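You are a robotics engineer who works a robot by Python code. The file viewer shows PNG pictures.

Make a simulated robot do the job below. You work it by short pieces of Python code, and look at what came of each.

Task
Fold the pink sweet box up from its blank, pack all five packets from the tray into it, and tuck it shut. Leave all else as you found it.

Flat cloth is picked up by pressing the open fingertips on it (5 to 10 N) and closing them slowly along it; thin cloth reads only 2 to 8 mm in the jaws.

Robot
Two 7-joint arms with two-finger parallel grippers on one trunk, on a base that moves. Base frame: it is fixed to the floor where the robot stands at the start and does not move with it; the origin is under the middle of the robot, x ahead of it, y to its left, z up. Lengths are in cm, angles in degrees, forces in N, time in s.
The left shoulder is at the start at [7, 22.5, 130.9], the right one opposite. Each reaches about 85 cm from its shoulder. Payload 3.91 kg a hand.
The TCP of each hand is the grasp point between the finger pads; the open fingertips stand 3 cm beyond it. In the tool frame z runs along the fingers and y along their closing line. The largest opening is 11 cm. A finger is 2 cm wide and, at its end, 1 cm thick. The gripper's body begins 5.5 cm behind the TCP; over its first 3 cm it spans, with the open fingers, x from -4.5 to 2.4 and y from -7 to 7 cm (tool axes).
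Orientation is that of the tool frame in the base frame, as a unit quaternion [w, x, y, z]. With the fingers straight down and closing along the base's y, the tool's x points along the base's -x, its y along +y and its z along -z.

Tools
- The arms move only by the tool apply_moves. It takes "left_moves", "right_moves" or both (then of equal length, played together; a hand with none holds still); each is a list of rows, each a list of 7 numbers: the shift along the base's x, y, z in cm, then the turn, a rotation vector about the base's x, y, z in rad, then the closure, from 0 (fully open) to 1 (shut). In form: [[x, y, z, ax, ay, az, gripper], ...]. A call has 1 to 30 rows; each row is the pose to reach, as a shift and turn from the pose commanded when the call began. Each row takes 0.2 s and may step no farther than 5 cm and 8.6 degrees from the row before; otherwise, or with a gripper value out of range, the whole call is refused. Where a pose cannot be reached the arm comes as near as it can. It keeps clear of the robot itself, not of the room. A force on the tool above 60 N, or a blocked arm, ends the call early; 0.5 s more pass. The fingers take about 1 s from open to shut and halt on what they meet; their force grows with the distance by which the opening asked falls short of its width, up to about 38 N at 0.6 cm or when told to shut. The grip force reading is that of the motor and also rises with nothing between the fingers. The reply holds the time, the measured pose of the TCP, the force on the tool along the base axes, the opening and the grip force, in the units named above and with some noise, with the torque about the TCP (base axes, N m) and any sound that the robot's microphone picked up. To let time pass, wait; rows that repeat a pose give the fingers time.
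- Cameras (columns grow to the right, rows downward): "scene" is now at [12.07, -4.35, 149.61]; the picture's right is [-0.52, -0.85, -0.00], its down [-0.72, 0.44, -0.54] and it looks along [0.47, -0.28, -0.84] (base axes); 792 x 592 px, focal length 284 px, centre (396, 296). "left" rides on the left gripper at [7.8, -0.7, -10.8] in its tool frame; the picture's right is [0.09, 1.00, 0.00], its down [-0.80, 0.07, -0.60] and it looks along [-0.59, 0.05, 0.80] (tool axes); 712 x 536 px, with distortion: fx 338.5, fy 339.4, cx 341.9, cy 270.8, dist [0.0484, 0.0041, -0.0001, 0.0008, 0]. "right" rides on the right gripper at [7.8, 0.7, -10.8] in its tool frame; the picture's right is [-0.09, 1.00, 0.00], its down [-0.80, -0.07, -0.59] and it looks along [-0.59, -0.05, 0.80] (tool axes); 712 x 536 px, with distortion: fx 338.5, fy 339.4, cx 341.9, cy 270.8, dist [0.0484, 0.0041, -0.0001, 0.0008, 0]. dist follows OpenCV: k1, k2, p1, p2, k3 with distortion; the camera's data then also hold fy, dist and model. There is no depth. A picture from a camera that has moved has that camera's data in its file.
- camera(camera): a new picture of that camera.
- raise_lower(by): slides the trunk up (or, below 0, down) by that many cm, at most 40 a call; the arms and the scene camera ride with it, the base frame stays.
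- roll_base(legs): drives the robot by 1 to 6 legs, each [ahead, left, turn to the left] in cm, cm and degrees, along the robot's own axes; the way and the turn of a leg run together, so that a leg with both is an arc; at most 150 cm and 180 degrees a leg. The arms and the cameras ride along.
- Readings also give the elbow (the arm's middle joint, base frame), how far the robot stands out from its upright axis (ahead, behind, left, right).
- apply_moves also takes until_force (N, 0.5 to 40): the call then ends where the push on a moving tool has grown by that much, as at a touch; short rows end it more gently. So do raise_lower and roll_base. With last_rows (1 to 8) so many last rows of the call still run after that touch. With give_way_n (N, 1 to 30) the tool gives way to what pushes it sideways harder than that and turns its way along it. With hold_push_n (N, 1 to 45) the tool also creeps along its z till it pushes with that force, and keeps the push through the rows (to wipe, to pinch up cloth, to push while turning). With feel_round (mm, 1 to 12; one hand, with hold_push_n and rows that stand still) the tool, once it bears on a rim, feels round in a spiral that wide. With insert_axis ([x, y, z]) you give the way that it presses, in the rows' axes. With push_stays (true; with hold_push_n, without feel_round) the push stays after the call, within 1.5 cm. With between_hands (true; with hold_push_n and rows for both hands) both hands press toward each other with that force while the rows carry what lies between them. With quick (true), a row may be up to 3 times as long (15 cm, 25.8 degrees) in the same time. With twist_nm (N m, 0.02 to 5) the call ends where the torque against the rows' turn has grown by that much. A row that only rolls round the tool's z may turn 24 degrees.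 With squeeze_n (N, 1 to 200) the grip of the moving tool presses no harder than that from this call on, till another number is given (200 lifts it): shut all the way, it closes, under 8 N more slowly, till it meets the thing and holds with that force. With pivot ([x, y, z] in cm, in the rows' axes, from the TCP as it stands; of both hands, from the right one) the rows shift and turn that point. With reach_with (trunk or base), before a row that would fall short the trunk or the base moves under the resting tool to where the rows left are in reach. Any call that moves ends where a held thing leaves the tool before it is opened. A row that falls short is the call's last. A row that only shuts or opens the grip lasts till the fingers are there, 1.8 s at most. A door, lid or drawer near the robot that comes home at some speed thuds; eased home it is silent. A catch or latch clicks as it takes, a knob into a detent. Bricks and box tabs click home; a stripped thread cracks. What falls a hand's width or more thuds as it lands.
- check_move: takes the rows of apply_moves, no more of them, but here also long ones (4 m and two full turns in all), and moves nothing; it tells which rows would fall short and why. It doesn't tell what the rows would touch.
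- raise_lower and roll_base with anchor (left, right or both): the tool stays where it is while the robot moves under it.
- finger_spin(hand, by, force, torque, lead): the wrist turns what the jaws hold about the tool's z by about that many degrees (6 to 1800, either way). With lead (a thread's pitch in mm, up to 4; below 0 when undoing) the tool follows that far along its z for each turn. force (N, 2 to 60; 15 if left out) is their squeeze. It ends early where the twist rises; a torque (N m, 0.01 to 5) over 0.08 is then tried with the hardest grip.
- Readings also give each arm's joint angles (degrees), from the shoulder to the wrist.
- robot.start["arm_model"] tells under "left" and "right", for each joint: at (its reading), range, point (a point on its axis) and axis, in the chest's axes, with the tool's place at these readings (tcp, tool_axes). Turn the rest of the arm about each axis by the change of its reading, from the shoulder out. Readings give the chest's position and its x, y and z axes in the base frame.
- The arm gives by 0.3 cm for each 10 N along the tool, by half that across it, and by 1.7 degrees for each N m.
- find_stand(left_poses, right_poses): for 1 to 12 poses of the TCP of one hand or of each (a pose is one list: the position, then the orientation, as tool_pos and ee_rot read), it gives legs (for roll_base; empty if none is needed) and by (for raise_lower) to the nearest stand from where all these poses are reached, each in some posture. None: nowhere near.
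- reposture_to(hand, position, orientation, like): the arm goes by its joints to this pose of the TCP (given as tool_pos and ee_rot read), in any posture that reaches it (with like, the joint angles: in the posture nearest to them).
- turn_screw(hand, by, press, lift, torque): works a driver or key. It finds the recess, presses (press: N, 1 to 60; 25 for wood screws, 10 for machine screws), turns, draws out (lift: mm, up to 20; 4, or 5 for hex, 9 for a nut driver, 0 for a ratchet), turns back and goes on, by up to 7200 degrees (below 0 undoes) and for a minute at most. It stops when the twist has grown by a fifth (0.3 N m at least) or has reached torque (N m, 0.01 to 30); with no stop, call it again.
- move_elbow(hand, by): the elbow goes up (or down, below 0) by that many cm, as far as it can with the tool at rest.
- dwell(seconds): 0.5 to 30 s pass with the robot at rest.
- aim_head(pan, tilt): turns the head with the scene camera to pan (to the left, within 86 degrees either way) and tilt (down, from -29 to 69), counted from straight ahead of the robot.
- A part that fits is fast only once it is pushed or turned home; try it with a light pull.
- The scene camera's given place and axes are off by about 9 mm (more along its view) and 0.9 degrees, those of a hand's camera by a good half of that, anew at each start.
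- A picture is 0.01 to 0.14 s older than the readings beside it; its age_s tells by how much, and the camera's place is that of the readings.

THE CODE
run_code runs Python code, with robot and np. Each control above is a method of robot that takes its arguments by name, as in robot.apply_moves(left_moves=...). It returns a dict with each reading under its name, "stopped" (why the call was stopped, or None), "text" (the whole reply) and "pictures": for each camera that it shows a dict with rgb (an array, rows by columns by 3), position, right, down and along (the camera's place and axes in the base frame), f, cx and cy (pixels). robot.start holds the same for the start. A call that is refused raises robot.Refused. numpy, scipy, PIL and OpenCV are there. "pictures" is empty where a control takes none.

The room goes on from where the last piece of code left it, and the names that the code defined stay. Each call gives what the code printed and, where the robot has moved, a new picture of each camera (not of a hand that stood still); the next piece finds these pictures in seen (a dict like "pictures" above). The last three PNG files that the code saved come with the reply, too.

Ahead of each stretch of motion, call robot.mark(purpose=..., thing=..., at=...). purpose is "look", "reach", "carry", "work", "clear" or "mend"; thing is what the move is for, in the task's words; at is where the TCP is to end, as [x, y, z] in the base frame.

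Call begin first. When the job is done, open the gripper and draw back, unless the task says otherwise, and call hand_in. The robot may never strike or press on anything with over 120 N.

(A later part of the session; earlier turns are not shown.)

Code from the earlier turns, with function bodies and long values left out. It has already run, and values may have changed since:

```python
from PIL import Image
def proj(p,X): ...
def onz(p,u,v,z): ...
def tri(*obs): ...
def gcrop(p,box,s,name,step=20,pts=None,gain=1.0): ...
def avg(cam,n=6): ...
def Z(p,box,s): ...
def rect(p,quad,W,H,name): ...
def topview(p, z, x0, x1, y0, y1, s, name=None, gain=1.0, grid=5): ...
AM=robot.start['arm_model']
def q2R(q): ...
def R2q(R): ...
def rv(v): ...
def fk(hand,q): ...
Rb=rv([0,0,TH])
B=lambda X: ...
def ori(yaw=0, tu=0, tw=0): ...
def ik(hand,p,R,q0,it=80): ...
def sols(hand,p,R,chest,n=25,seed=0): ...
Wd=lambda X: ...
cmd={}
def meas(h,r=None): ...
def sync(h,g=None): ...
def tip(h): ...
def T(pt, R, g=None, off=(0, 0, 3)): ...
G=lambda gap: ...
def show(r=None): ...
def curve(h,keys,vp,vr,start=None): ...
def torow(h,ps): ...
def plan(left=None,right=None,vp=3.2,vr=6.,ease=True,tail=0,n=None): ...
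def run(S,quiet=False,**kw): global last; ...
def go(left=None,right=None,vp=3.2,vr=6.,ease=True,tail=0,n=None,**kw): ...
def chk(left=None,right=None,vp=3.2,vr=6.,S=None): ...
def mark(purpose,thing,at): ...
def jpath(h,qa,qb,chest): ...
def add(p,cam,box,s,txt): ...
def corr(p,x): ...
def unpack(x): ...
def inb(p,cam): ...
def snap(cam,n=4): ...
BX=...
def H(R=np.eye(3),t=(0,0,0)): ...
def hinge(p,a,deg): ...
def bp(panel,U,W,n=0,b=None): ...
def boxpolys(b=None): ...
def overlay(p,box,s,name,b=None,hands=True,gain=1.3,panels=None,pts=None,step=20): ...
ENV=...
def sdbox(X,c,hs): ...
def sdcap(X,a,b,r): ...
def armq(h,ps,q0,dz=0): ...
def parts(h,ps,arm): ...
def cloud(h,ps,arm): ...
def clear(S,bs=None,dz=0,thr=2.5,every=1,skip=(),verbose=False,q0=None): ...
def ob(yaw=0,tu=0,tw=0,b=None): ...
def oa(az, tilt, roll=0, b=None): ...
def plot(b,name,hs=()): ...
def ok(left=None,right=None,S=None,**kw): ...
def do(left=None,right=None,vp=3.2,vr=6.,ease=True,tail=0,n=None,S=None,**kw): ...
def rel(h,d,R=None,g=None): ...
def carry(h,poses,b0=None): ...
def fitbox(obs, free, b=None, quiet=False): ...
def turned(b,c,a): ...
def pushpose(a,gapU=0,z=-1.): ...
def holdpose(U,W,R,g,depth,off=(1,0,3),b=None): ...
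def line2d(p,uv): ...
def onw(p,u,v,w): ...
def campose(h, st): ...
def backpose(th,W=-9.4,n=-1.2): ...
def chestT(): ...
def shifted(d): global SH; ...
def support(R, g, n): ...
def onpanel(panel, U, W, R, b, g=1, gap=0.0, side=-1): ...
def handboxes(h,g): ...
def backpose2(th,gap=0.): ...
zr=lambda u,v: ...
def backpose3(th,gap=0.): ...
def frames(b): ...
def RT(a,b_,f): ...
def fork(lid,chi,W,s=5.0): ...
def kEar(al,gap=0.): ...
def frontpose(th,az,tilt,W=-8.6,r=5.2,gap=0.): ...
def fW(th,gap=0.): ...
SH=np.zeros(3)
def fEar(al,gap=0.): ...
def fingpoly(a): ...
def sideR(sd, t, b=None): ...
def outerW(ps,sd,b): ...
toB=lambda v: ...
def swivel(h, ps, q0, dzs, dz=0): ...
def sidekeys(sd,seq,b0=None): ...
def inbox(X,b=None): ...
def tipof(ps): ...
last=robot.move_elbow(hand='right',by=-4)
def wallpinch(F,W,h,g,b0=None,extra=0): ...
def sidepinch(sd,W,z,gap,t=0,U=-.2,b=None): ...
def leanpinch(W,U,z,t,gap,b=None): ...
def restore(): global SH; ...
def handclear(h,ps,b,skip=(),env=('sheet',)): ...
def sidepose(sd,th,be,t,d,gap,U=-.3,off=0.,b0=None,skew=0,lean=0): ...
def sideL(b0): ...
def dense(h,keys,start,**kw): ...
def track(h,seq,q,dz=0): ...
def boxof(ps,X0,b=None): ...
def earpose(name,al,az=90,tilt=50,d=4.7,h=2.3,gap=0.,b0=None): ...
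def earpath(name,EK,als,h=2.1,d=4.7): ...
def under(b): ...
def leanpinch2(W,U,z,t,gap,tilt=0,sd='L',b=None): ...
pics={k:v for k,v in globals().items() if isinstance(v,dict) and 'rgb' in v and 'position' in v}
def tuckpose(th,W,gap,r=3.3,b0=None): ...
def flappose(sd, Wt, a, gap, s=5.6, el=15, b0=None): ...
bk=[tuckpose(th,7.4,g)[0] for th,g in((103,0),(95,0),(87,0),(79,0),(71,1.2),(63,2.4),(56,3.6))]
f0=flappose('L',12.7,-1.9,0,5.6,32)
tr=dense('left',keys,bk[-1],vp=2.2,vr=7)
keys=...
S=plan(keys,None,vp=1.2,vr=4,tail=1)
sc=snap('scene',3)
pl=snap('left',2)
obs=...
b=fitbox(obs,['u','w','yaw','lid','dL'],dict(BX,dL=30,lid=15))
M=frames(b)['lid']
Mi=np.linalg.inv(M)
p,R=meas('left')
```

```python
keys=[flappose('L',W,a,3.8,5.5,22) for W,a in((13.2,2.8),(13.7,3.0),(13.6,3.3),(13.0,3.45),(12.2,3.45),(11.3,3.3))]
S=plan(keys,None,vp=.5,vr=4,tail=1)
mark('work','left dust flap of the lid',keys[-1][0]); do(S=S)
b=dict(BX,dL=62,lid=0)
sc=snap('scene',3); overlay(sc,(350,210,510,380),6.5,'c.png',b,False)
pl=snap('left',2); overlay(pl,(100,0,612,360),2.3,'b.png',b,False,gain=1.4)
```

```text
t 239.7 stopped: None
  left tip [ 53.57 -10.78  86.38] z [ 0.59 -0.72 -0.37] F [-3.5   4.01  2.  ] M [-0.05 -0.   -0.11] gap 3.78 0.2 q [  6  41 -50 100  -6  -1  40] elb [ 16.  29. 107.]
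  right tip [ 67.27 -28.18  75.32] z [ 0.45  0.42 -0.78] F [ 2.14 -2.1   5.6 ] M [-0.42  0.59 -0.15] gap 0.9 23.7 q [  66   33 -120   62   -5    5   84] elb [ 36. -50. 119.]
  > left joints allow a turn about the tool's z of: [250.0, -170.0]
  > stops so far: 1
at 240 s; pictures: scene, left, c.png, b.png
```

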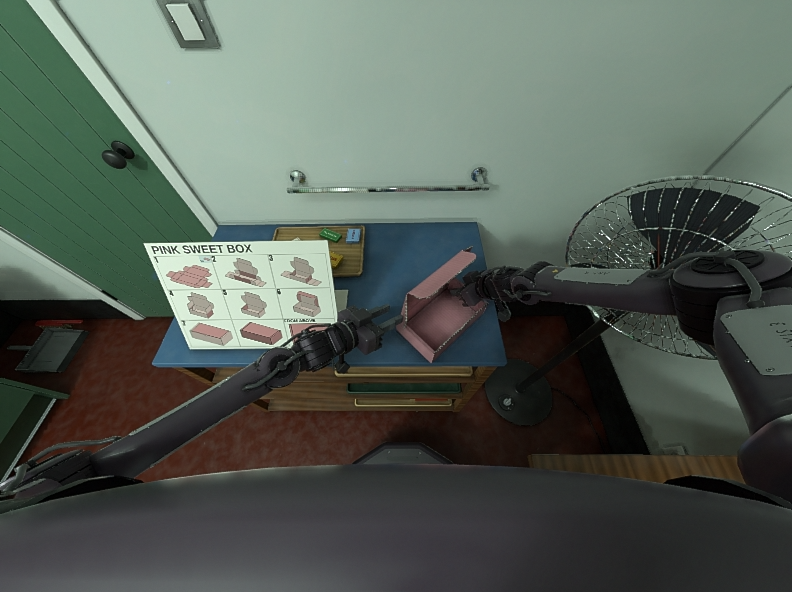

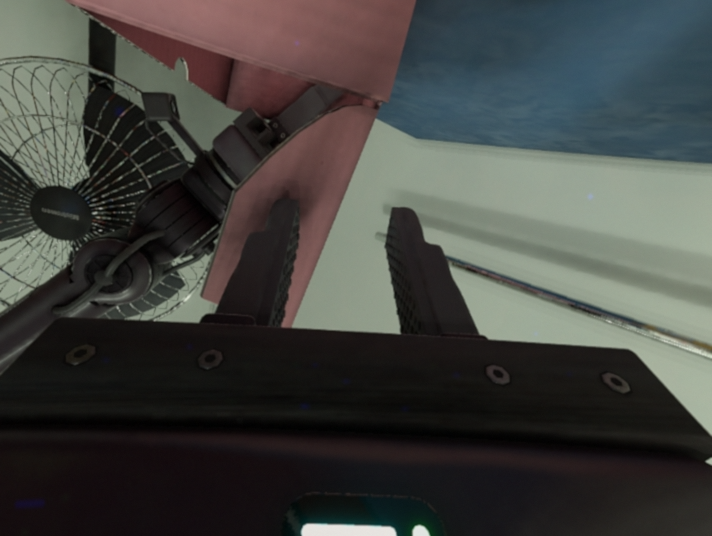

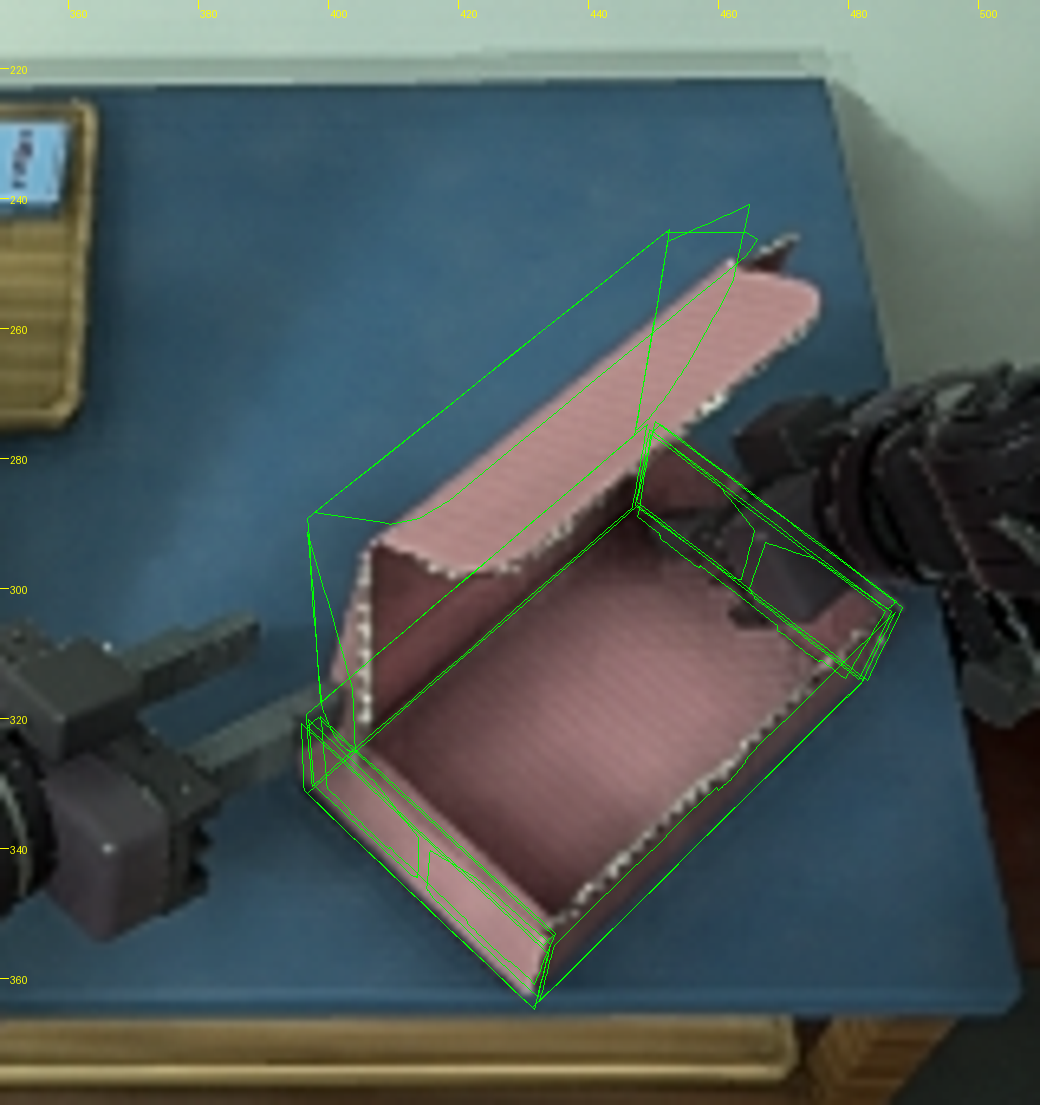

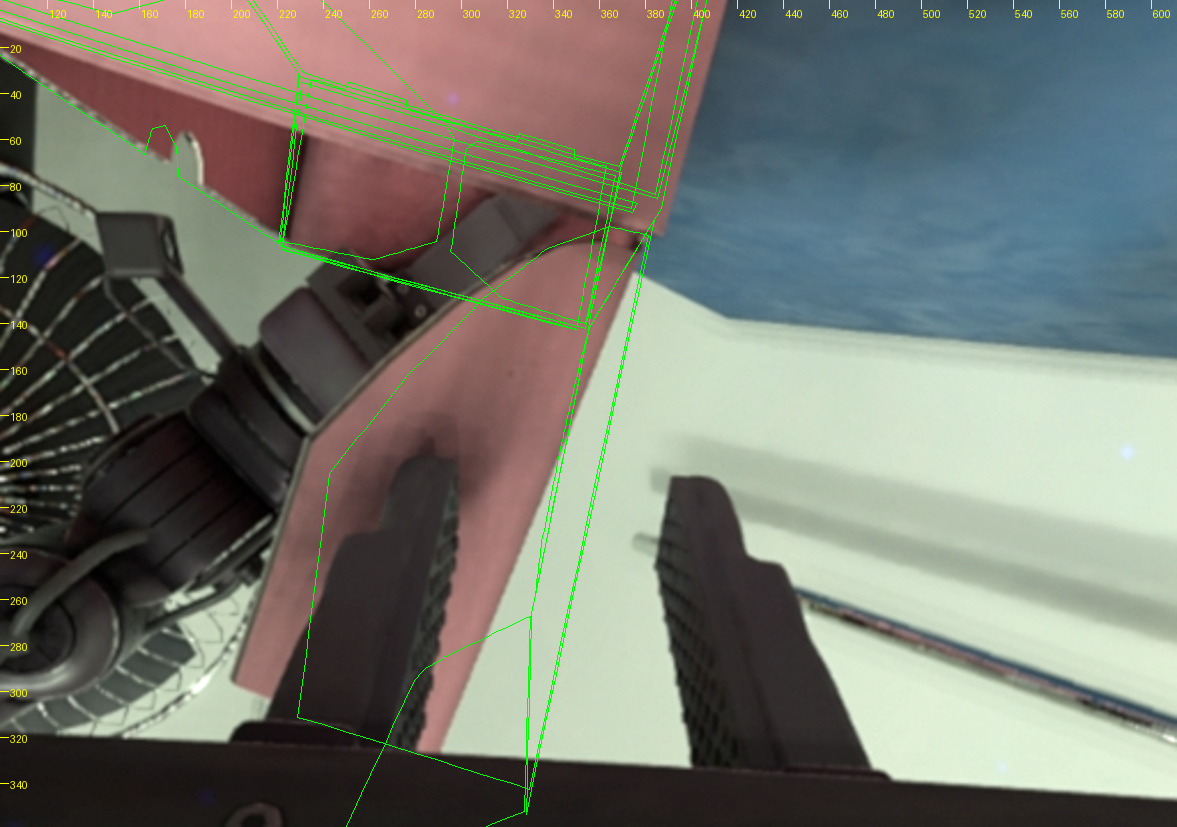

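```python
obs=[(sc,462,249.7,'lid',26,-9.7),(sc,407,292.5,'lid',26,9.7),(sc,472,246,'dR',23.4,-15.2),(pl,201,295,'dL',23.4,15.2),(pl,234,189,'dL',18.7,15.2),(pl,381,103,'lid',13,9.7),(sc,431,363.5,'base',-6.8,11),(sc,433.5,352.5,'F',-12.9,10.5),(sc,488.5,302.8,'oR',-6.8,-17.2),(pl,181,57,'F',-11.9,0)]
b=fitbox(obs,['u','w','yaw','z','lid','dL'],dict(BX,dL=60,lid=10))
overlay(pl,(100,0,612,360),2.3,'b.png',b,False,gain=1.4)
Mi=np.linalg.inv(frames(b)['lid']); p,R=meas('left')
print([ (Mi@np.r_[p+R@[x,-(1.9+t),3],1])[:3].round(2)-[13,0,0] for x in(-.97,.97) for t in(0,1)])
b1=dict(b)
keys=[flappose('L',W,a,g,s,e,dict(b1,lid=l)) for W,a,g,s,e,l in((10.3,2.2,3.8,6.0,22,b1['lid']-2),(9.2,2.8,3.8,6.0,20,b1['lid']-4),(7.8,3.0,3.8,6,18,b1['lid']-6),(6.5,2.9,3.7,6,16,b1['lid']-8),(5.5,2.6,3.2,6,15,b1['lid']-10))]
for k in keys: print((Mi@np.r_[k[0]+k[1]@[0,-1.9,3],1])[:3].round(2)-[13,0,0])
clear({'left':keys},dict(b1,lid=b1['lid']-6),thr=2.5,skip=('dL',))
```

```text
{'u': 57.04, 'w': -23.67, 'yaw': 42.76, 'z': 74.56, 'lid': 10.16, 'dL': 51.77} res [-0.6 -0.9 -1.7  1.4  0.2 -2.2 -0.1  0.2  0.3 -0.9  0.6 -0.1  1.2  0.2  1.9  0.7  1.1 -0.5 -6.4  3.2]
[array([ 6.79, 11.45,  1.5 ]), array([ 7.09, 11.45,  2.46]), array([ 5.07, 12.17,  2.05]), array([ 5.38, 12.17,  3.  ])]
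[ 6.07 10.3   1.99]
[6.17 9.2  2.37]
[6.27 7.8  2.36]
[6.34 6.5  2.09]
[6.4  5.5  1.82]
left margin (44, 'j4', 0) q end [ 12.  29. -53.  89.  -1.   2.  29.]
     lid {'tip': (0.8, 1), 'fing': (0.8, 2)}
at 240 s; pictures: b.png
```

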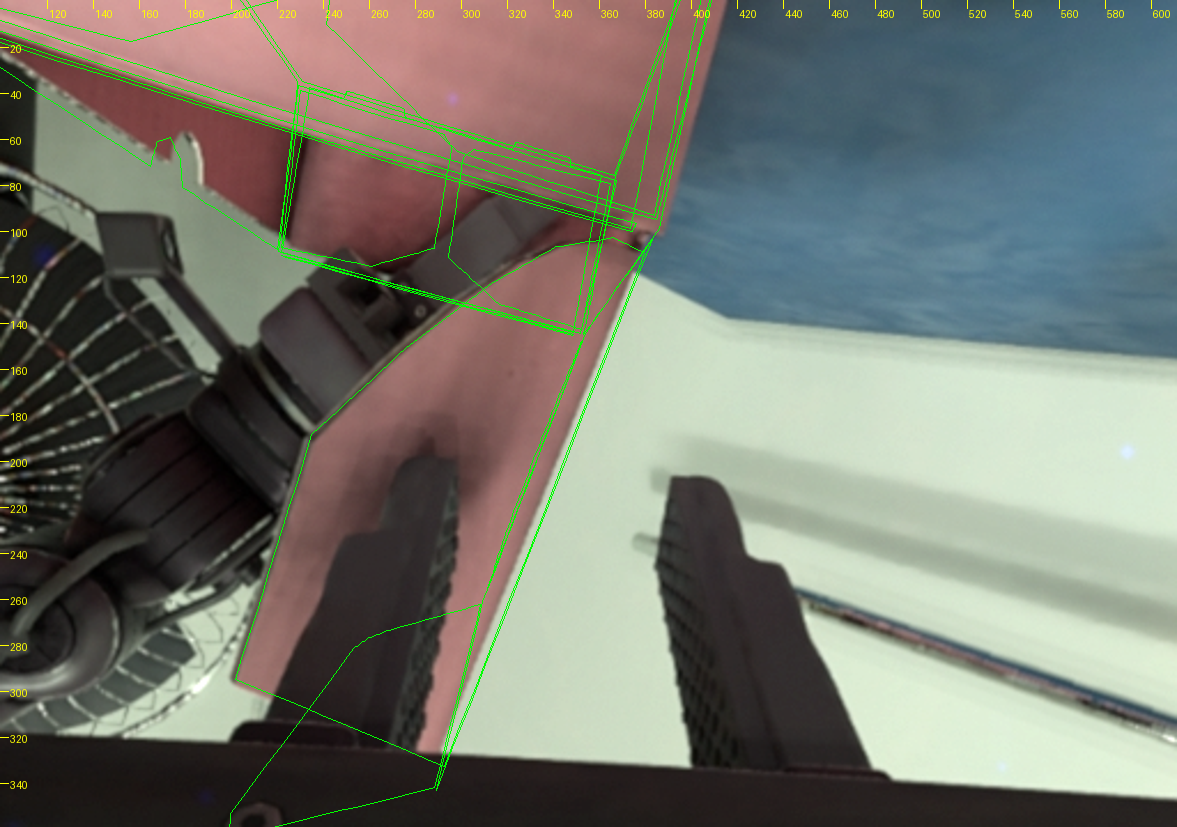

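```python
BX.update(u=57.0,w=-23.65,yaw=42.9,z=74.45)
keys=[flappose('L',W,a,g,s,e,dict(BX,lid=l)) for W,a,g,s,e,l in((10.3,2.2,3.8,6.0,22,8),(9.2,2.8,3.8,6.0,20,6),(7.8,3.0,3.8,6.1,18,4),(6.5,2.9,3.7,6.3,16,1),(5.5,2.6,3.2,6.5,15,-3),(5.4,2.55,2.7,6.6,15,-11),(5.4,2.55,2.7,6.6,15,-21))]
S=plan(keys,None,vp=.7,vr=3.2,tail=6); q=clear(S,dict(BX,lid=-10),thr=2.5,skip=('dL','lid'))
mark('work','left dust flap of the lid',keys[-1][0]); do(S=S)
b=dict(BX,dL=152,lid=-21)
sc=snap('scene',3); overlay(sc,(350,210,510,380),6.5,'c.png',b,False)
pl=snap('left',2); overlay(pl,(100,0,612,360),2.3,'b.png',b,False,gain=1.4)
```

```text
left margin (44, 'j4', 5) q end [ 13.  29. -47.  84. -12.   9.  49.]
     sheet {'body': (3.8, 20)}
t 245.2 stopped: None
  left tip [ 59.31 -13.84  87.36] z [ 0.58 -0.78 -0.24] F [-1.48  0.11  0.4 ] M [-0.03 -0.03 -0.02] gap 2.65 0.0 q [ 13  30 -47  85 -12   9  50] elb [ 20.  24. 105.]
  right tip [ 67.24 -28.15  75.3 ] z [ 0.45  0.42 -0.79] F [ 2.3  -1.54  5.2 ] M [-0.53  0.51 -0.07] gap 0.89 24.2 q [  67   33 -120   63   -5    5   84] elb [ 36. -50. 120.]
  > left joints allow a turn about the tool's z of: [280.0, -160.0]
  > stops so far: 1
at 245 s; pictures: scene, left, c.png, b.png
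```

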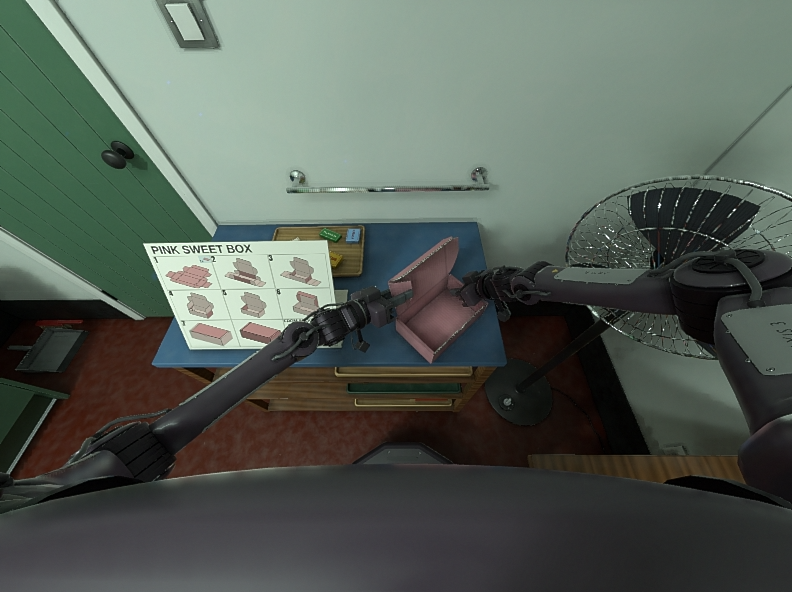

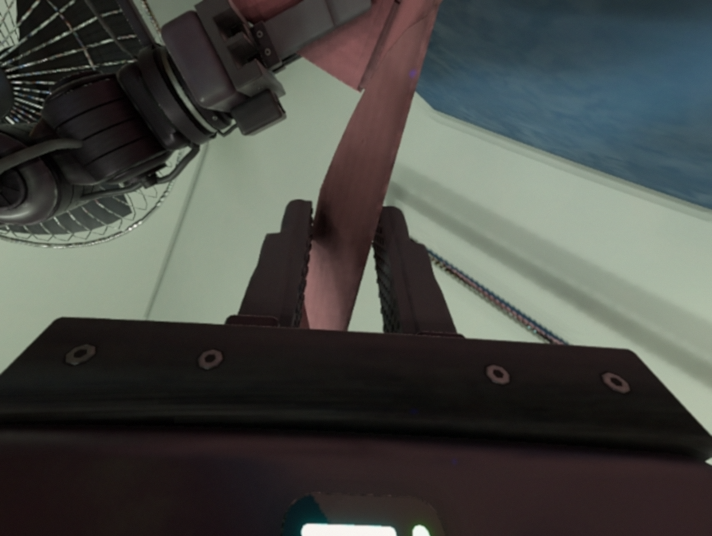

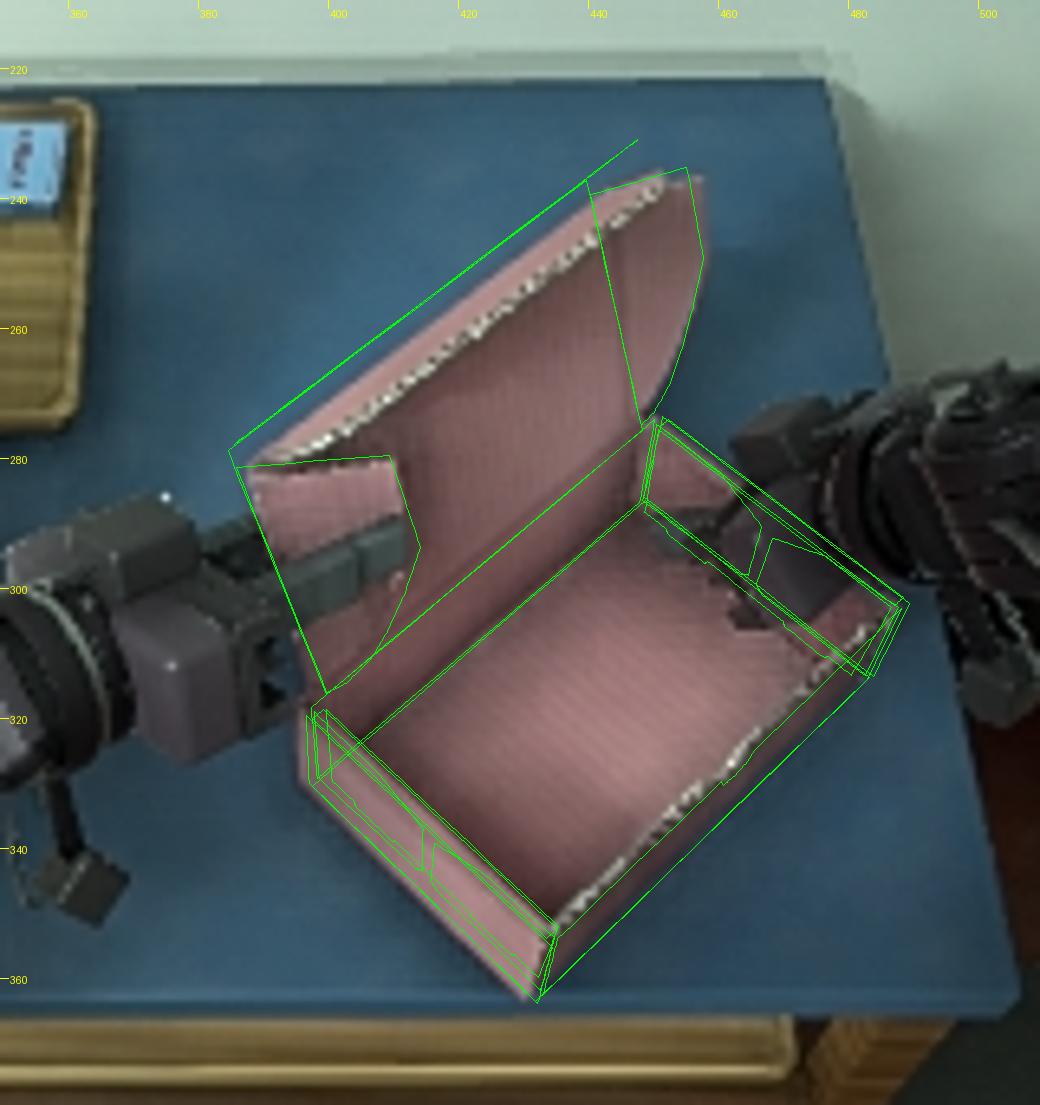

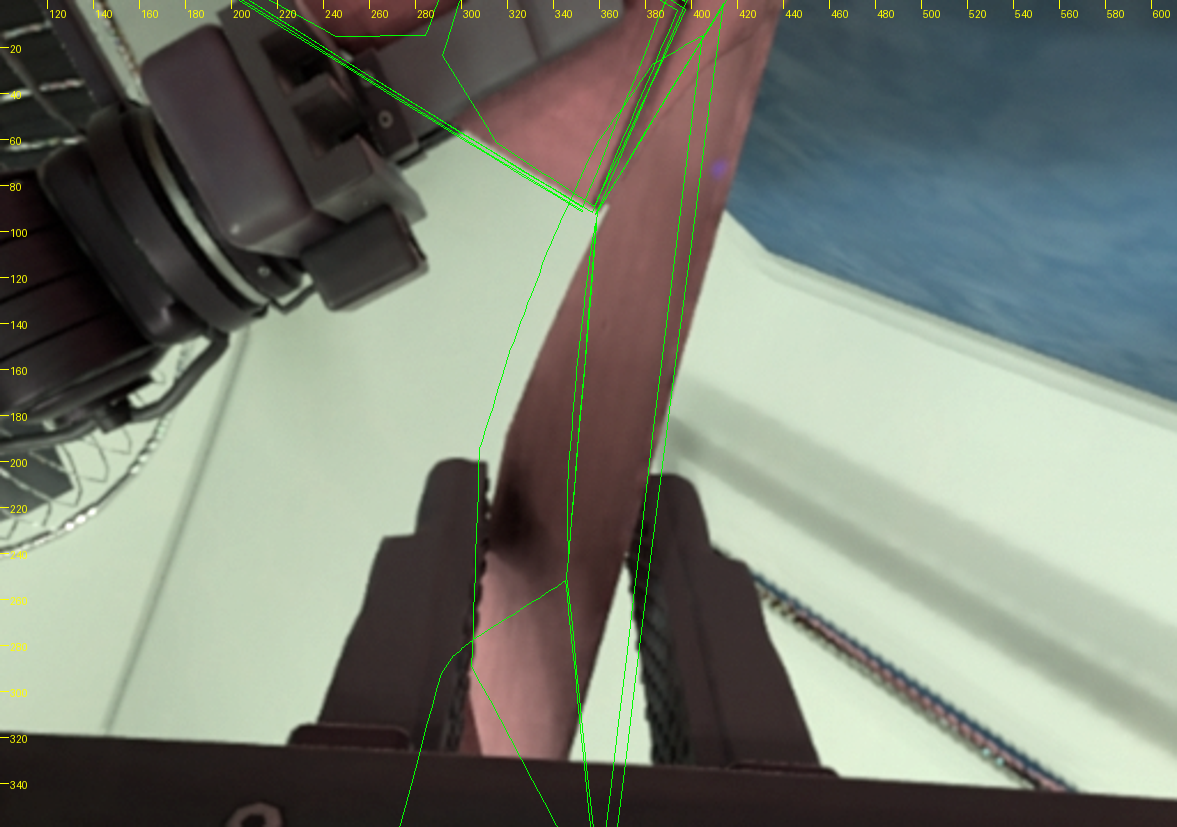

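```python
STAND=None
def chestT():
    c=B(last['chest position']); Rc=Rb.T@np.array(last['chest axes']).T
    if STAND is not None: return np.array([STAND[0],STAND[1],STAND[3]]),rv([0,0,np.radians(STAND[2])])
    return c+SH,Rc
print(chestT())
B00={'yaw':0}
PK={'blue':((90,4.3),0,27),'green':((90.3,12.3),61,42),'green2':((90.3,12.3),-29,28),'yellow':((80,11),60,22),'yellow2':((80,11),-30,22),'white':((85,23.3),37,22),'brown':((77,26),90,20),'brown2':((77,26),-90,20)}
def envclear(h,ps,q,keys=('sheet','rail','wall')):
    q,e,pts,ax=armq(h,ps,q); out=[]
    for n,fn in parts(h,ps,(pts,ax)):
        for k in keys: out.append((round(float(fn(ENV[k]).min()),1),n,k))
    lim=np.array(AM[h]['range']); m=np.minimum(q-lim[:,0],lim[:,1]-q)
    return q,e,min(out),(int(m.min()),'j%d'%(m.argmin()+1)),pts
def bestq(h,ps,seeds):
    res=[]
    for q0 in seeds:
        q,e,c,m,pts=envclear(h,ps,q0)
        if e<.1: res.append((min(c[0],m[0]/2),q,c,m,pts))
    return max(res,key=lambda r:r[0]) if res else None
seeds=[[a,b_,c,60,0,0,d] for a,b_,c in((50,10,-70),(70,20,-110),(40,0,-30),(80,40,-130)) for d in(-60,40)]
BP=dict(BX,u=58,w=-22,yaw=-45,z=74.3,lid=-5,dL=90)
for st in[(12.5,-3,-35,130.8),(12.5,0,-45,130.8),(12.5,3,-45,136),(12.5,0,-30,125),(12.5,4,-55,133)]:
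    STAND=st; print('==',st)
    for k,(c,az,t) in PK.items():
        r=bestq('left',T([c[0],c[1],75.2],oa(az,t,0,B00),G(6)),seeds)
        print('   ',k,None if r is None else (r[1].round().astype(int).tolist(),r[2],r[3]))
    r=bestq('left',T(bp('base',1,-5.5,1,BP),oa(0,25,0,BP),G(6)),seeds); print('    box',None if r is None else (r[1].round().astype(int).tolist(),r[2],r[3]))
STAND=None
```

```text
(array([  6.07, -12.09, 130.83]), array([[ 1., -0.,  0.],
       [ 0.,  1., -0.],
       [-0.,  0.,  1.]]))
== (12.5, -3, -35, 130.8)
    blue ([56, 46, -93, 47, -32, -15, 124], (4.9, 'j6', 'rail'), (44, 'j4'))
    green None
    green2 ([36, 54, -58, 42, -32, 1, 71], (3.0, 'wrist', 'rail'), (39, 'j4'))
    yellow ([78, 40, -138, 59, -49, -1, -145], (4.4, 'j5', 'sheet'), (9, 'j3'))
    yellow2 ([23, 67, -56, 73, -32, -11, 85], (1.2, 'j5', 'sheet'), (51, 'j5'))
    white ([50, 62, -89, 53, -42, -15, 154], (5.5, 'fore', 'sheet'), (18, 'j7'))
    brown ([64, 58, -115, 53, -56, -2, -142], (6.4, 'fore', 'sheet'), (27, 'j5'))
    brown2 ([32, 62, -61, 30, -58, 28, -2], (4.8, 'fore', 'sheet'), (26, 'j5'))
    box ([5, 12, -40, 87, 0, -61, 32], (15.0, 'fore', 'sheet'), (35, 'j2'))
== (12.5, 0, -45, 130.8)
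    blue ([54, 58, -97, 56, -30, -15, 134], (5.0, 'j6', 'rail'), (38, 'j7'))
    green ([54, 21, 110, 10, 39, 38, -27], (1.7, 'j6', 'rail'), (8, 'j4'))
    green2 ([23, 67, -56, 53, -24, 2, 85], (3.0, 'wrist', 'rail'), (51, 'j4'))
    yellow ([65, 57, -111, 64, -56, -15, -153], (5.8, 'j5', 'sheet'), (18, 'j7'))
    yellow2 ([12, 78, -57, 79, -22, -8, 98], (1.0, 'j5', 'sheet'), (61, 'j5'))
    white ([38, 73, -82, 61, -39, -14, 161], (5.7, 'wrist', 'rail'), (10, 'j7'))
    brown ([53, 71, -102, 61, -55, -5, -139], (7.0, 'fore', 'sheet'), (28, 'j5'))
    brown2 ([-6, 74, -33, 48, -44, 31, 13], (5.1, 'fore', 'sheet'), (39, 'j5'))
    box ([3, 17, -36, 90, -1, -62, 40], (13.3, 'fore', 'sheet'), (40, 'j2'))
== (12.5, 3, -45, 136)
    blue ([48, 45, -91, 38, -27, -12, 129], (4.9, 'j6', 'rail'), (35, 'j4'))
    green None
    green2 ([18, 45, -16, 33, -33, -10, 47], (3.0, 'wrist', 'rail'), (31, 'j4'))
    yellow ([58, 45, -112, 48, -52, -10, -153], (5.3, 'j5', 'sheet'), (18, 'j7'))
    yellow2 ([15, 66, -58, 68, -22, -10, 92], (1.1, 'j5', 'sheet'), (61, 'j5'))
    white ([31, 61, -70, 48, -38, -17, 154], (5.7, 'wrist', 'rail'), (17, 'j7'))
    brown ([36, 59, -77, 46, -57, -13, -149], (6.9, 'fore', 'sheet'), (23, 'j7'))
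    brown2 ([17, 55, -26, 16, -62, 15, -18], (5.6, 'fore', 'sheet'), (13, 'j4'))
    box ([9, 11, -39, 73, 3, -54, 37], (15.2, 'fore', 'sheet'), (33, 'j2'))
== (12.5, 0, -30, 125)
    blue ([64, 41, -91, 50, -42, -20, 124], (3.9, 'fore', 'sheet'), (42, 'j5'))
    green ([64, 8, 120, 9, 27, 53, -48], (0.4, 'fore', 'sheet'), (6, 'j4'))
    green2 ([63, 55, -97, 54, -30, 3, 93], (3.0, 'wrist', 'rail'), (50, 'j3'))
    yellow ([87, 31, -141, 62, -55, 2, -142], (4.0, 'j5', 'sheet'), (6, 'j3'))
    yellow2 ([63, 66, -98, 80, -35, -10, 100], (1.1, 'j5', 'sheet'), (49, 'j5'))
    white ([58, 59, -84, 59, -54, -23, 154], (4.3, 'fore', 'sheet'), (18, 'j7'))
    brown ([77, 54, -119, 61, -65, -4, -138], (5.9, 'fore', 'sheet'), (18, 'j5'))
    brown2 ([61, 71, -98, 57, -47, 29, 22], (4.2, 'fore', 'sheet'), (37, 'j5'))
    box ([11, 6, -43, 87, 0, -70, 30], (13.6, 'fore', 'sheet'), (28, 'j2'))
== (12.5, 4, -55, 133)
    blue ([49, 64, -100, 57, -25, -13, 143], (5.2, 'j6', 'rail'), (29, 'j7'))
    green ([49, 27, 117, 10, 37, 38, -26], (1.7, 'j6', 'rail'), (8, 'j4'))
    green2 ([-7, 63, -19, 53, -26, -1, 77], (3.0, 'wrist', 'rail'), (50, 'j4'))
    yellow ([51, 64, -98, 63, -54, -16, -152], (5.9, 'j5', 'sheet'), (20, 'j7'))
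    yellow2 ([-31, 68, -8, 78, -24, -12, 89], (1.3, 'j5', 'sheet'), (34, 'j1'))
    white ([-3, 73, -39, 61, -38, -18, 159], (5.7, 'wrist', 'rail'), (12, 'j7'))
    brown ([8, 74, -53, 61, -56, -11, -143], (7.0, 'j6', 'sheet'), (27, 'j5'))
    brown2 ([-34, 67, -4, 49, -43, 29, 12], (5.5, 'fore', 'sheet'), (31, 'j1'))
    box ([1, 18, -30, 86, 2, -60, 42], (13.2, 'fore', 'sheet'), (40, 'j2'))
at 245 s; pictures: none, as the robot has not moved
```

```python
c0,Rc0=chestT()
sbL=T([c0[0]+39,c0[1]+17,94],oa(0,28,0,B00),G(7))
keys=[flappose('L',W,a,g,6.5,e,dict(BX,lid=l)) for W,a,g,e,l in((6.2,2.9,3.4,15,-14),(8.5,3.4,4.2,18,-8),(11.5,3.9,4.4,24,-5))]
keys+=[(flappose('L',14.5,8.5,5,9,36,dict(BX,lid=-5))[0],RT(keys[-1][1],sbL[1],.3),G(5.5)),sbL]
S=plan(keys,None,vp=2.0,vr=5); q=clear(S,dict(BX,lid=-5,dL=90),thr=2.5,skip=('dL','lid')); print(len(S['left']),ok(S=S))
```

```text
left margin (8, 'j4', 18) q end [-22.  17. -11. 136. -20. -84.  40.]
19 True
at 245 s; pictures: scene
```

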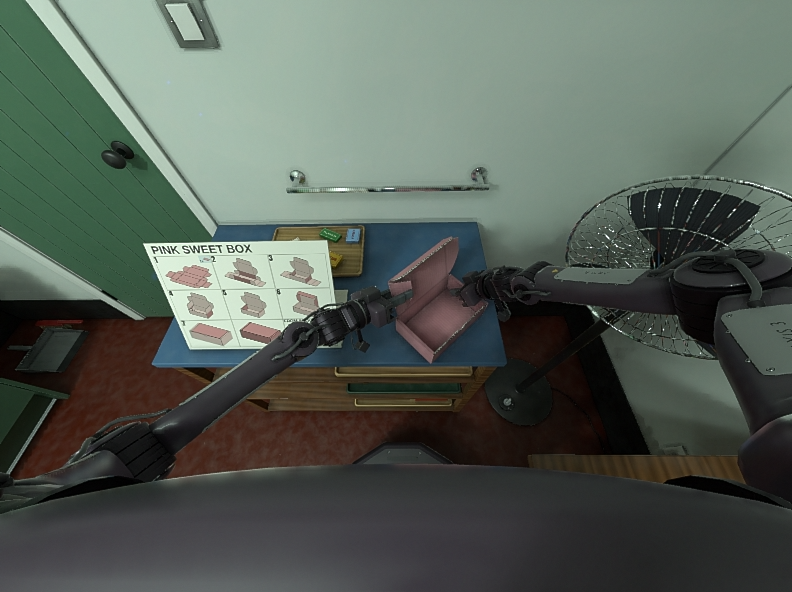

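```python
sbL=T([c0[0]+42,c0[1]+18,93],oa(-5,26,0,B00),G(7))
keys[-1]=sbL
S=plan(keys,None,vp=2.0,vr=5)
mark('clear','left dust flap of the lid',sbL[0]); do(S=S)
b=dict(BX,dL=90,lid=-4,z=74.3)
sc=snap('scene',3); overlay(sc,(350,210,510,380),6.5,'c.png',b,False)
```

```text
t 249.6 stopped: None
  left tip [48.06  6.2  92.71] z [ 0.43 -0.03 -0.9 ] F [-0.23 -0.69 -0.3 ] M [-0.01  0.04  0.  ] gap 6.95 0.1 q [-12  -8  10 127 -68 -88  51] elb [  8.   7. 101.]
  right tip [ 67.23 -28.26  75.3 ] z [ 0.45  0.43 -0.78] F [ 0.48 -0.59  5.8 ] M [-0.43  0.48  0.09] gap 0.89 24.0 q [  66   33 -120   62   -4    6   84] elb [ 36. -50. 120.]
  > left joints allow a turn about the tool's z of: [20.0, -220.0]
  > stops so far: 1
at 250 s; pictures: scene, left, c.png
```

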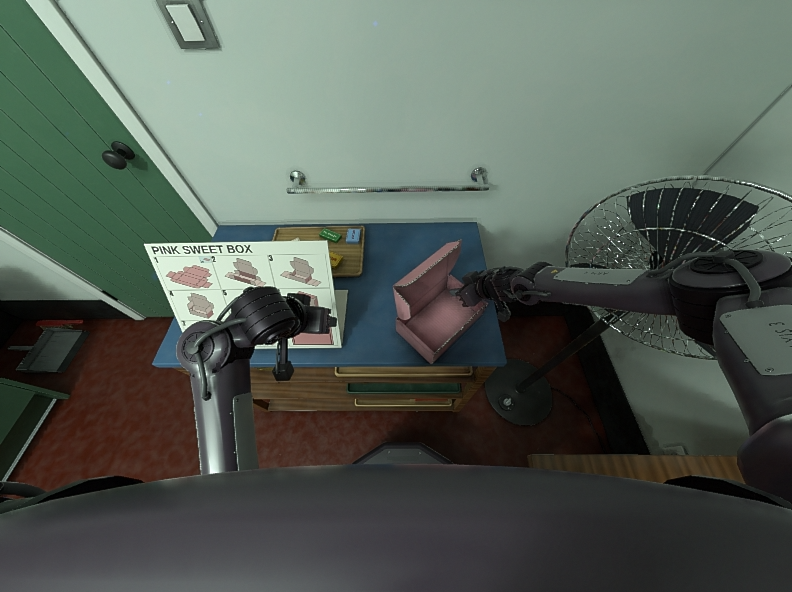

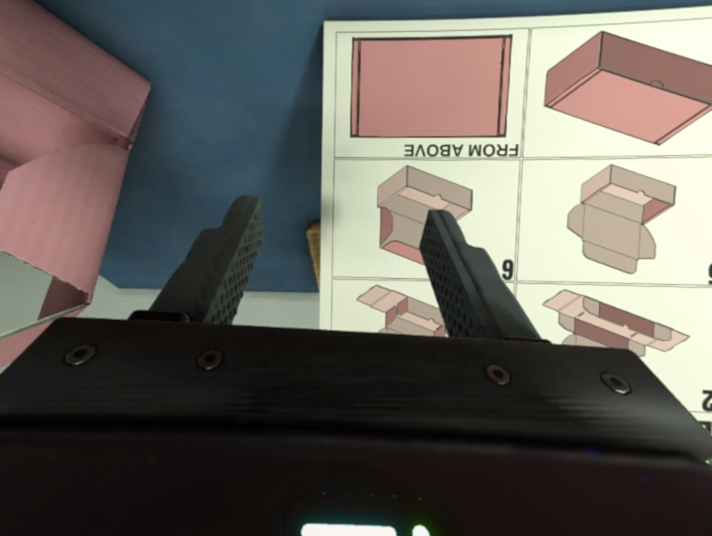

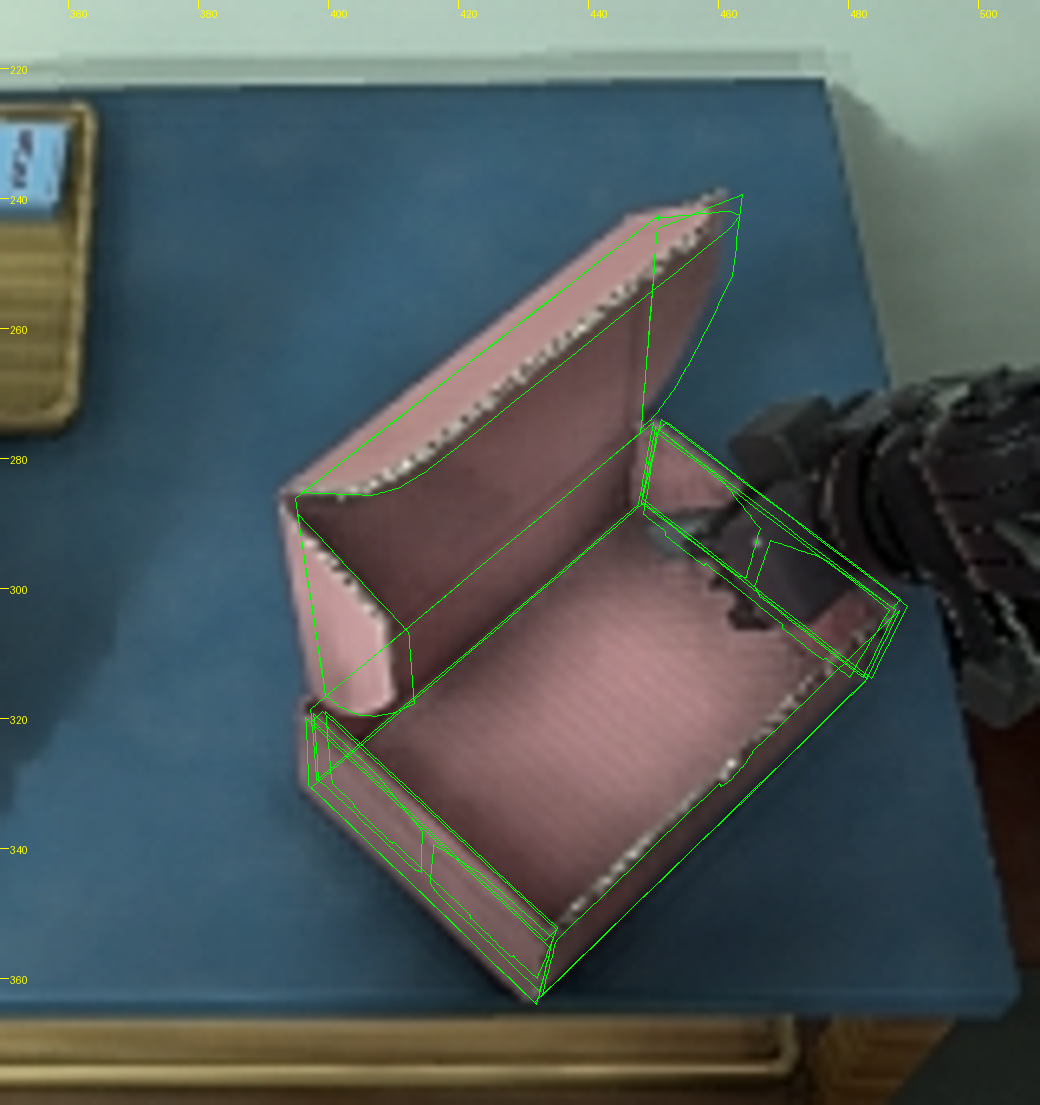

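```python
BX.update(u=56.85,w=-23.45,yaw=43.0,z=74.3,lid=-7,dL=89)
CM0={h:list(cmd[h]) for h in cmd}; BX0=dict(BX)
TG=(58.5,-22,-45); B4=dict(BX,u=TG[0],w=TG[1],yaw=TG[2])
rk=[(k[0]+[0,0,z],k[1],1) for k,z in zip(carry('right',[(57,-23.3,33),(57.6,-22.8,0),(58.3,-22.2,-33),TG]),(.5,.7,.6,.1))]
S=plan(None,rk,vp=2.6,vr=5.5)
X0=np.linalg.inv(H(cmd['right'][1],cmd['right'][0]))@frames(BX)['base']
q=clear(S,[boxof(p,X0) for p in S['right']],thr=3,skip=('bench','iR','oR','sR','eFR','eKR','base','F')); print(len(S['right']),ok(S=S))
e=rk[-1]; park=T([c0[0]+37,c0[1]-22,95],oa(-10,26,0,B00),G(4))
rel2=[(e[0],e[1],G(2.5)),(e[0]+[0,0,.2],e[1],G(3.5)),(e[0]+[0,0,.6],e[1],G(3.5))]
ex=dense('right',[(e[0]+[0,0,4]-e[1][:,2]*3,e[1],G(3.5)),(e[0]+[0,0,8]-e[1][:,2]*6,RT(e[1],park[1],.2),G(4)),park],rel2[-1],vp=3)
q=clear({'right':ex},B4,thr=3,q0=q,skip=('iR','oR','sR','eFR','eKR','base'))
Image.fromarray(np.clip(pics['S4']['rgb']*1.3,0,255).astype(np.uint8)).save('a.png')
```

```text
right margin (27, 'j3', 0) q end [ 35.  32. -79.  84. -26. -78. 140.]
19 True
right margin (5, 'j4', 10) q end [-23.  -4.  10. 139. -55. -89.  55.]
at 250 s; pictures: scene, a.png
```

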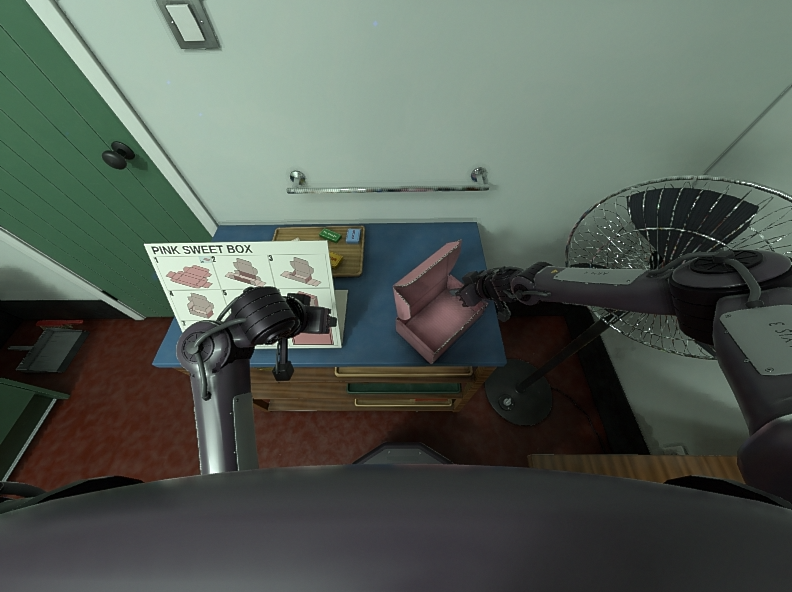

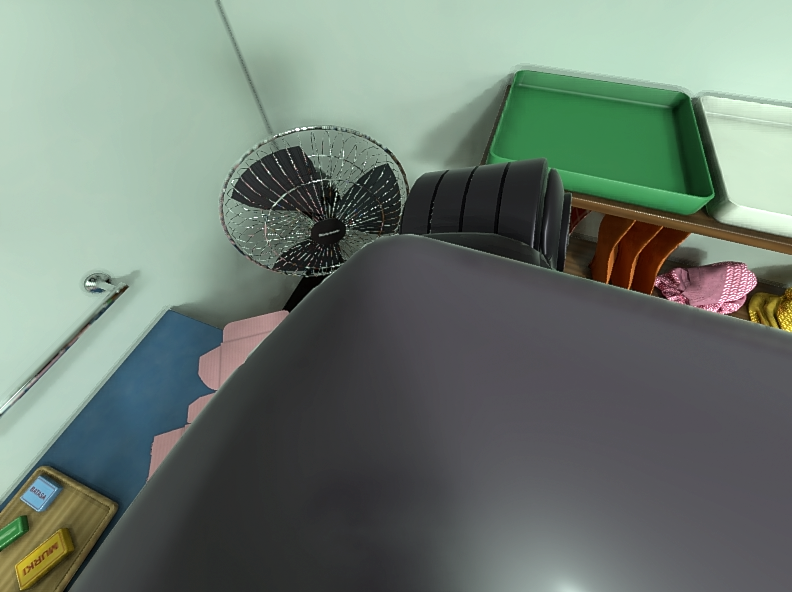

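```python
park=T([c0[0]+41.5,c0[1]-16,92],oa(-28,30,0,B00),G(4))
ex=dense('right',[(e[0]+[0,0,4.5]-e[1][:,2]*2.5,e[1],G(3.5)),park],rel2[-1],vp=3)
mark('carry','box',e[0]); do(S=S); BX.update(B4)
print(clear({'right':ex},B4,thr=3,skip=('iR','oR','sR','eFR','eKR','base')))
mark('clear','box',park[0]); do(S={'right':rel2+ex})
sc=snap('scene',3); overlay(sc,(380,220,540,390),6.5,'c.png',BX,False)
```

```text
t 253.9 stopped: None
  left tip [48.08  6.19 92.83] z [ 0.43 -0.03 -0.9 ] F [-0.11  0.39  0.9 ] M [ 0.   -0.01 -0.01] gap 6.95 0.2 q [-12  -8  11 127 -68 -88  50] elb [  9.   7. 101.]
  right tip [ 54.14 -32.34  75.37] z [ 0.44 -0.44 -0.78] F [ 0.12 -1.94  8.3 ] M [0.46 0.55 0.12] gap 0.89 24.3 q [ 34  33 -76  85 -27 -78 139] elb [ 27. -49. 109.]
  > right joints allow a turn about the tool's z of: [160.0, -360.0]
  > stops so far: 1
right margin (18, 'j6', 6) q end [ -2.  22. -24. 123. -47. -97. 104.]
{'left': array([-11.37,  -7.41,   9.49, 126.6 , -67.89, -87.88,  51.3 ]), 'right': array([ -1.96,  22.44, -24.36, 123.48, -47.04, -97.41, 103.68])}
t 258.8 stopped: None
  left tip [48.08  6.21 92.83] z [ 0.43 -0.03 -0.9 ] F [ 0.3  -0.33  0.5 ] M [-0.01 -0.    0.01] gap 6.95 0.1 q [-12  -8  11 127 -68 -88  50] elb [  8.   7. 101.]
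  right tip [ 47.5  -28.12  92.18] z [ 0.44 -0.24 -0.87] F [-0.24  0.87  0.  ] M [0.   0.   0.03] gap 4.01 0.1 q [ -2  23 -25 125 -43 -98 101] elb [ 13. -46. 103.]
  > right joints allow a turn about the tool's z of: [130.0, -70.0]
  > stops so far: 1
at 259 s; pictures: scene, right, c.png
```

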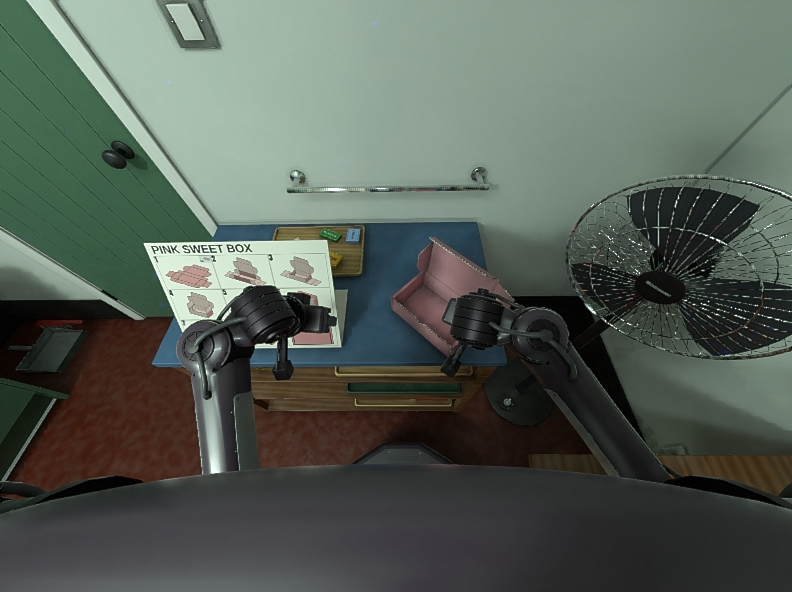

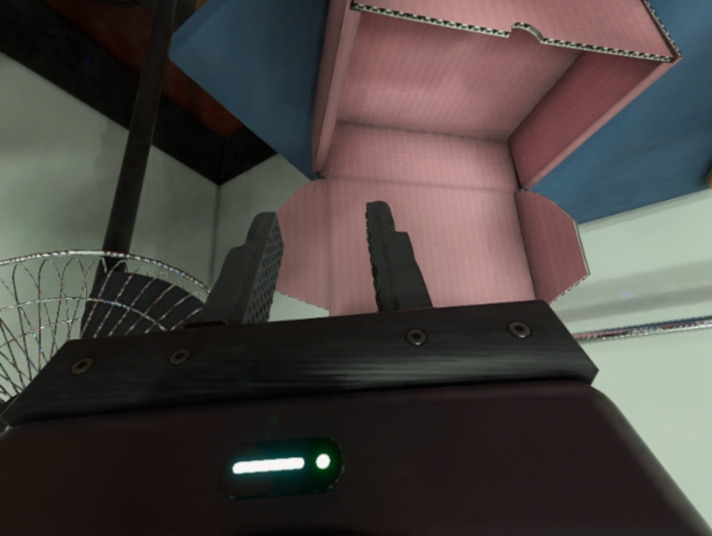

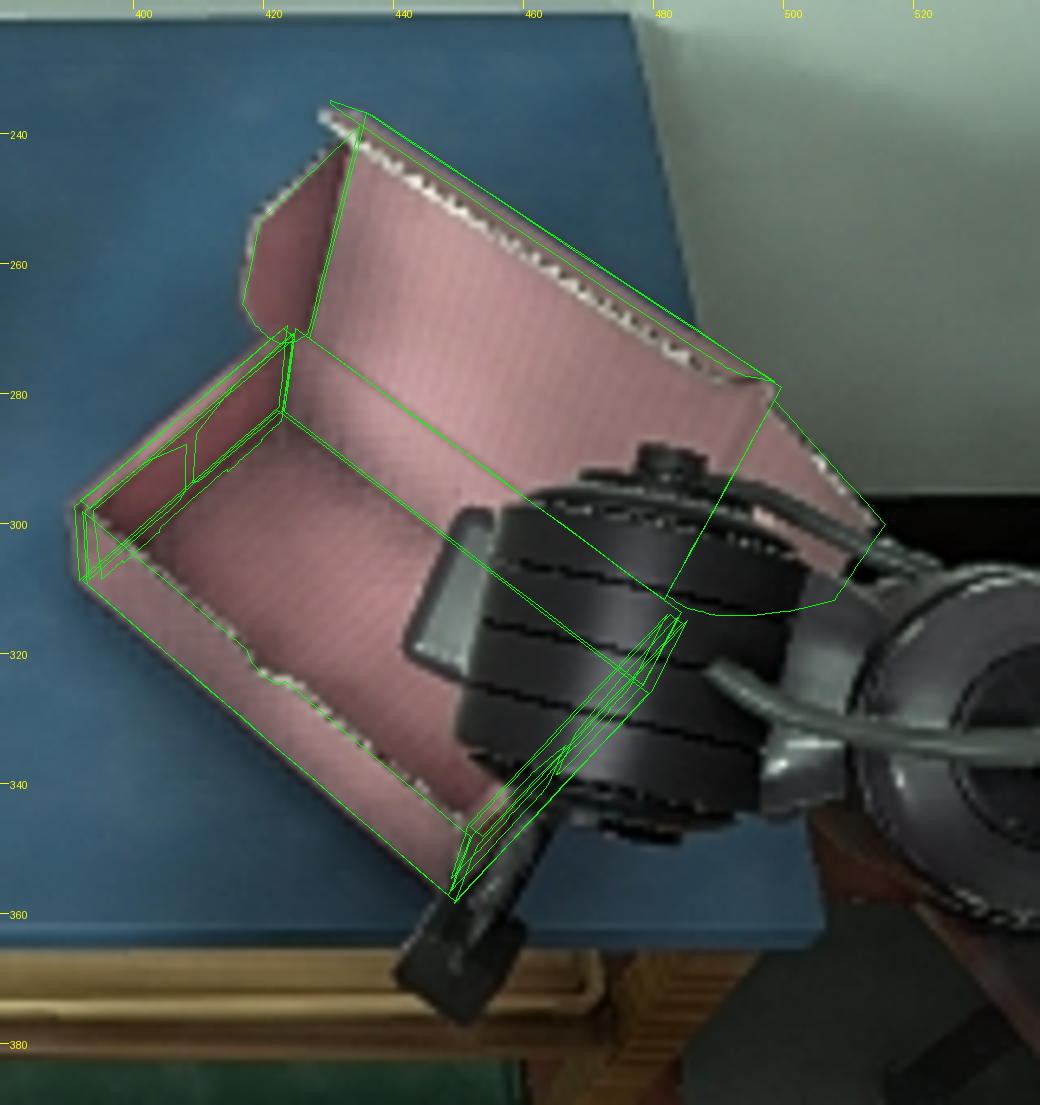

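```python
gcrop(sc,(220,355,520,470),4.2,'a.png',step=10,gain=1.8)
c0,_=chestT(); print(c0)
for z in(20,30,40):
    print(z,[ (onz(sc,u,v,z)-c0)[:2].round(1) for u,v in((378,442.5),(425,442.5),(353,463),(452,463))])
for nm,(u,v) in {'leg foot':(268,409),'low shelf':(350,411)}.items(): print(nm,[onz(sc,u,v,z).round(1) for z in(0,10,15,20)])
```

```text
[  5.77 -11.94 130.66]
20 [array([25.3,  9.6]), array([25.3, -9.2]), array([18.3, 19.1]), array([ 18.2, -19.2])]
30 [array([24.4,  8.9]), array([24.3, -8.5]), array([17.9, 17.6]), array([ 17.8, -17.7])]
40 [array([23.5,  8.1]), array([23.4, -7.8]), array([17.5, 16.1]), array([ 17.4, -16.2])]
leg foot [array([48. , 54.4,  0. ]), array([46. , 49.8, 10. ]), array([45.1, 47.6, 15. ]), array([44.1, 45.3, 20. ])]
low shelf [array([46.8, 13.5,  0. ]), array([45. , 11.7, 10. ]), array([44. , 10.9, 15. ]), array([43.1, 10. , 20. ])]
at 259 s; pictures: a.png
```

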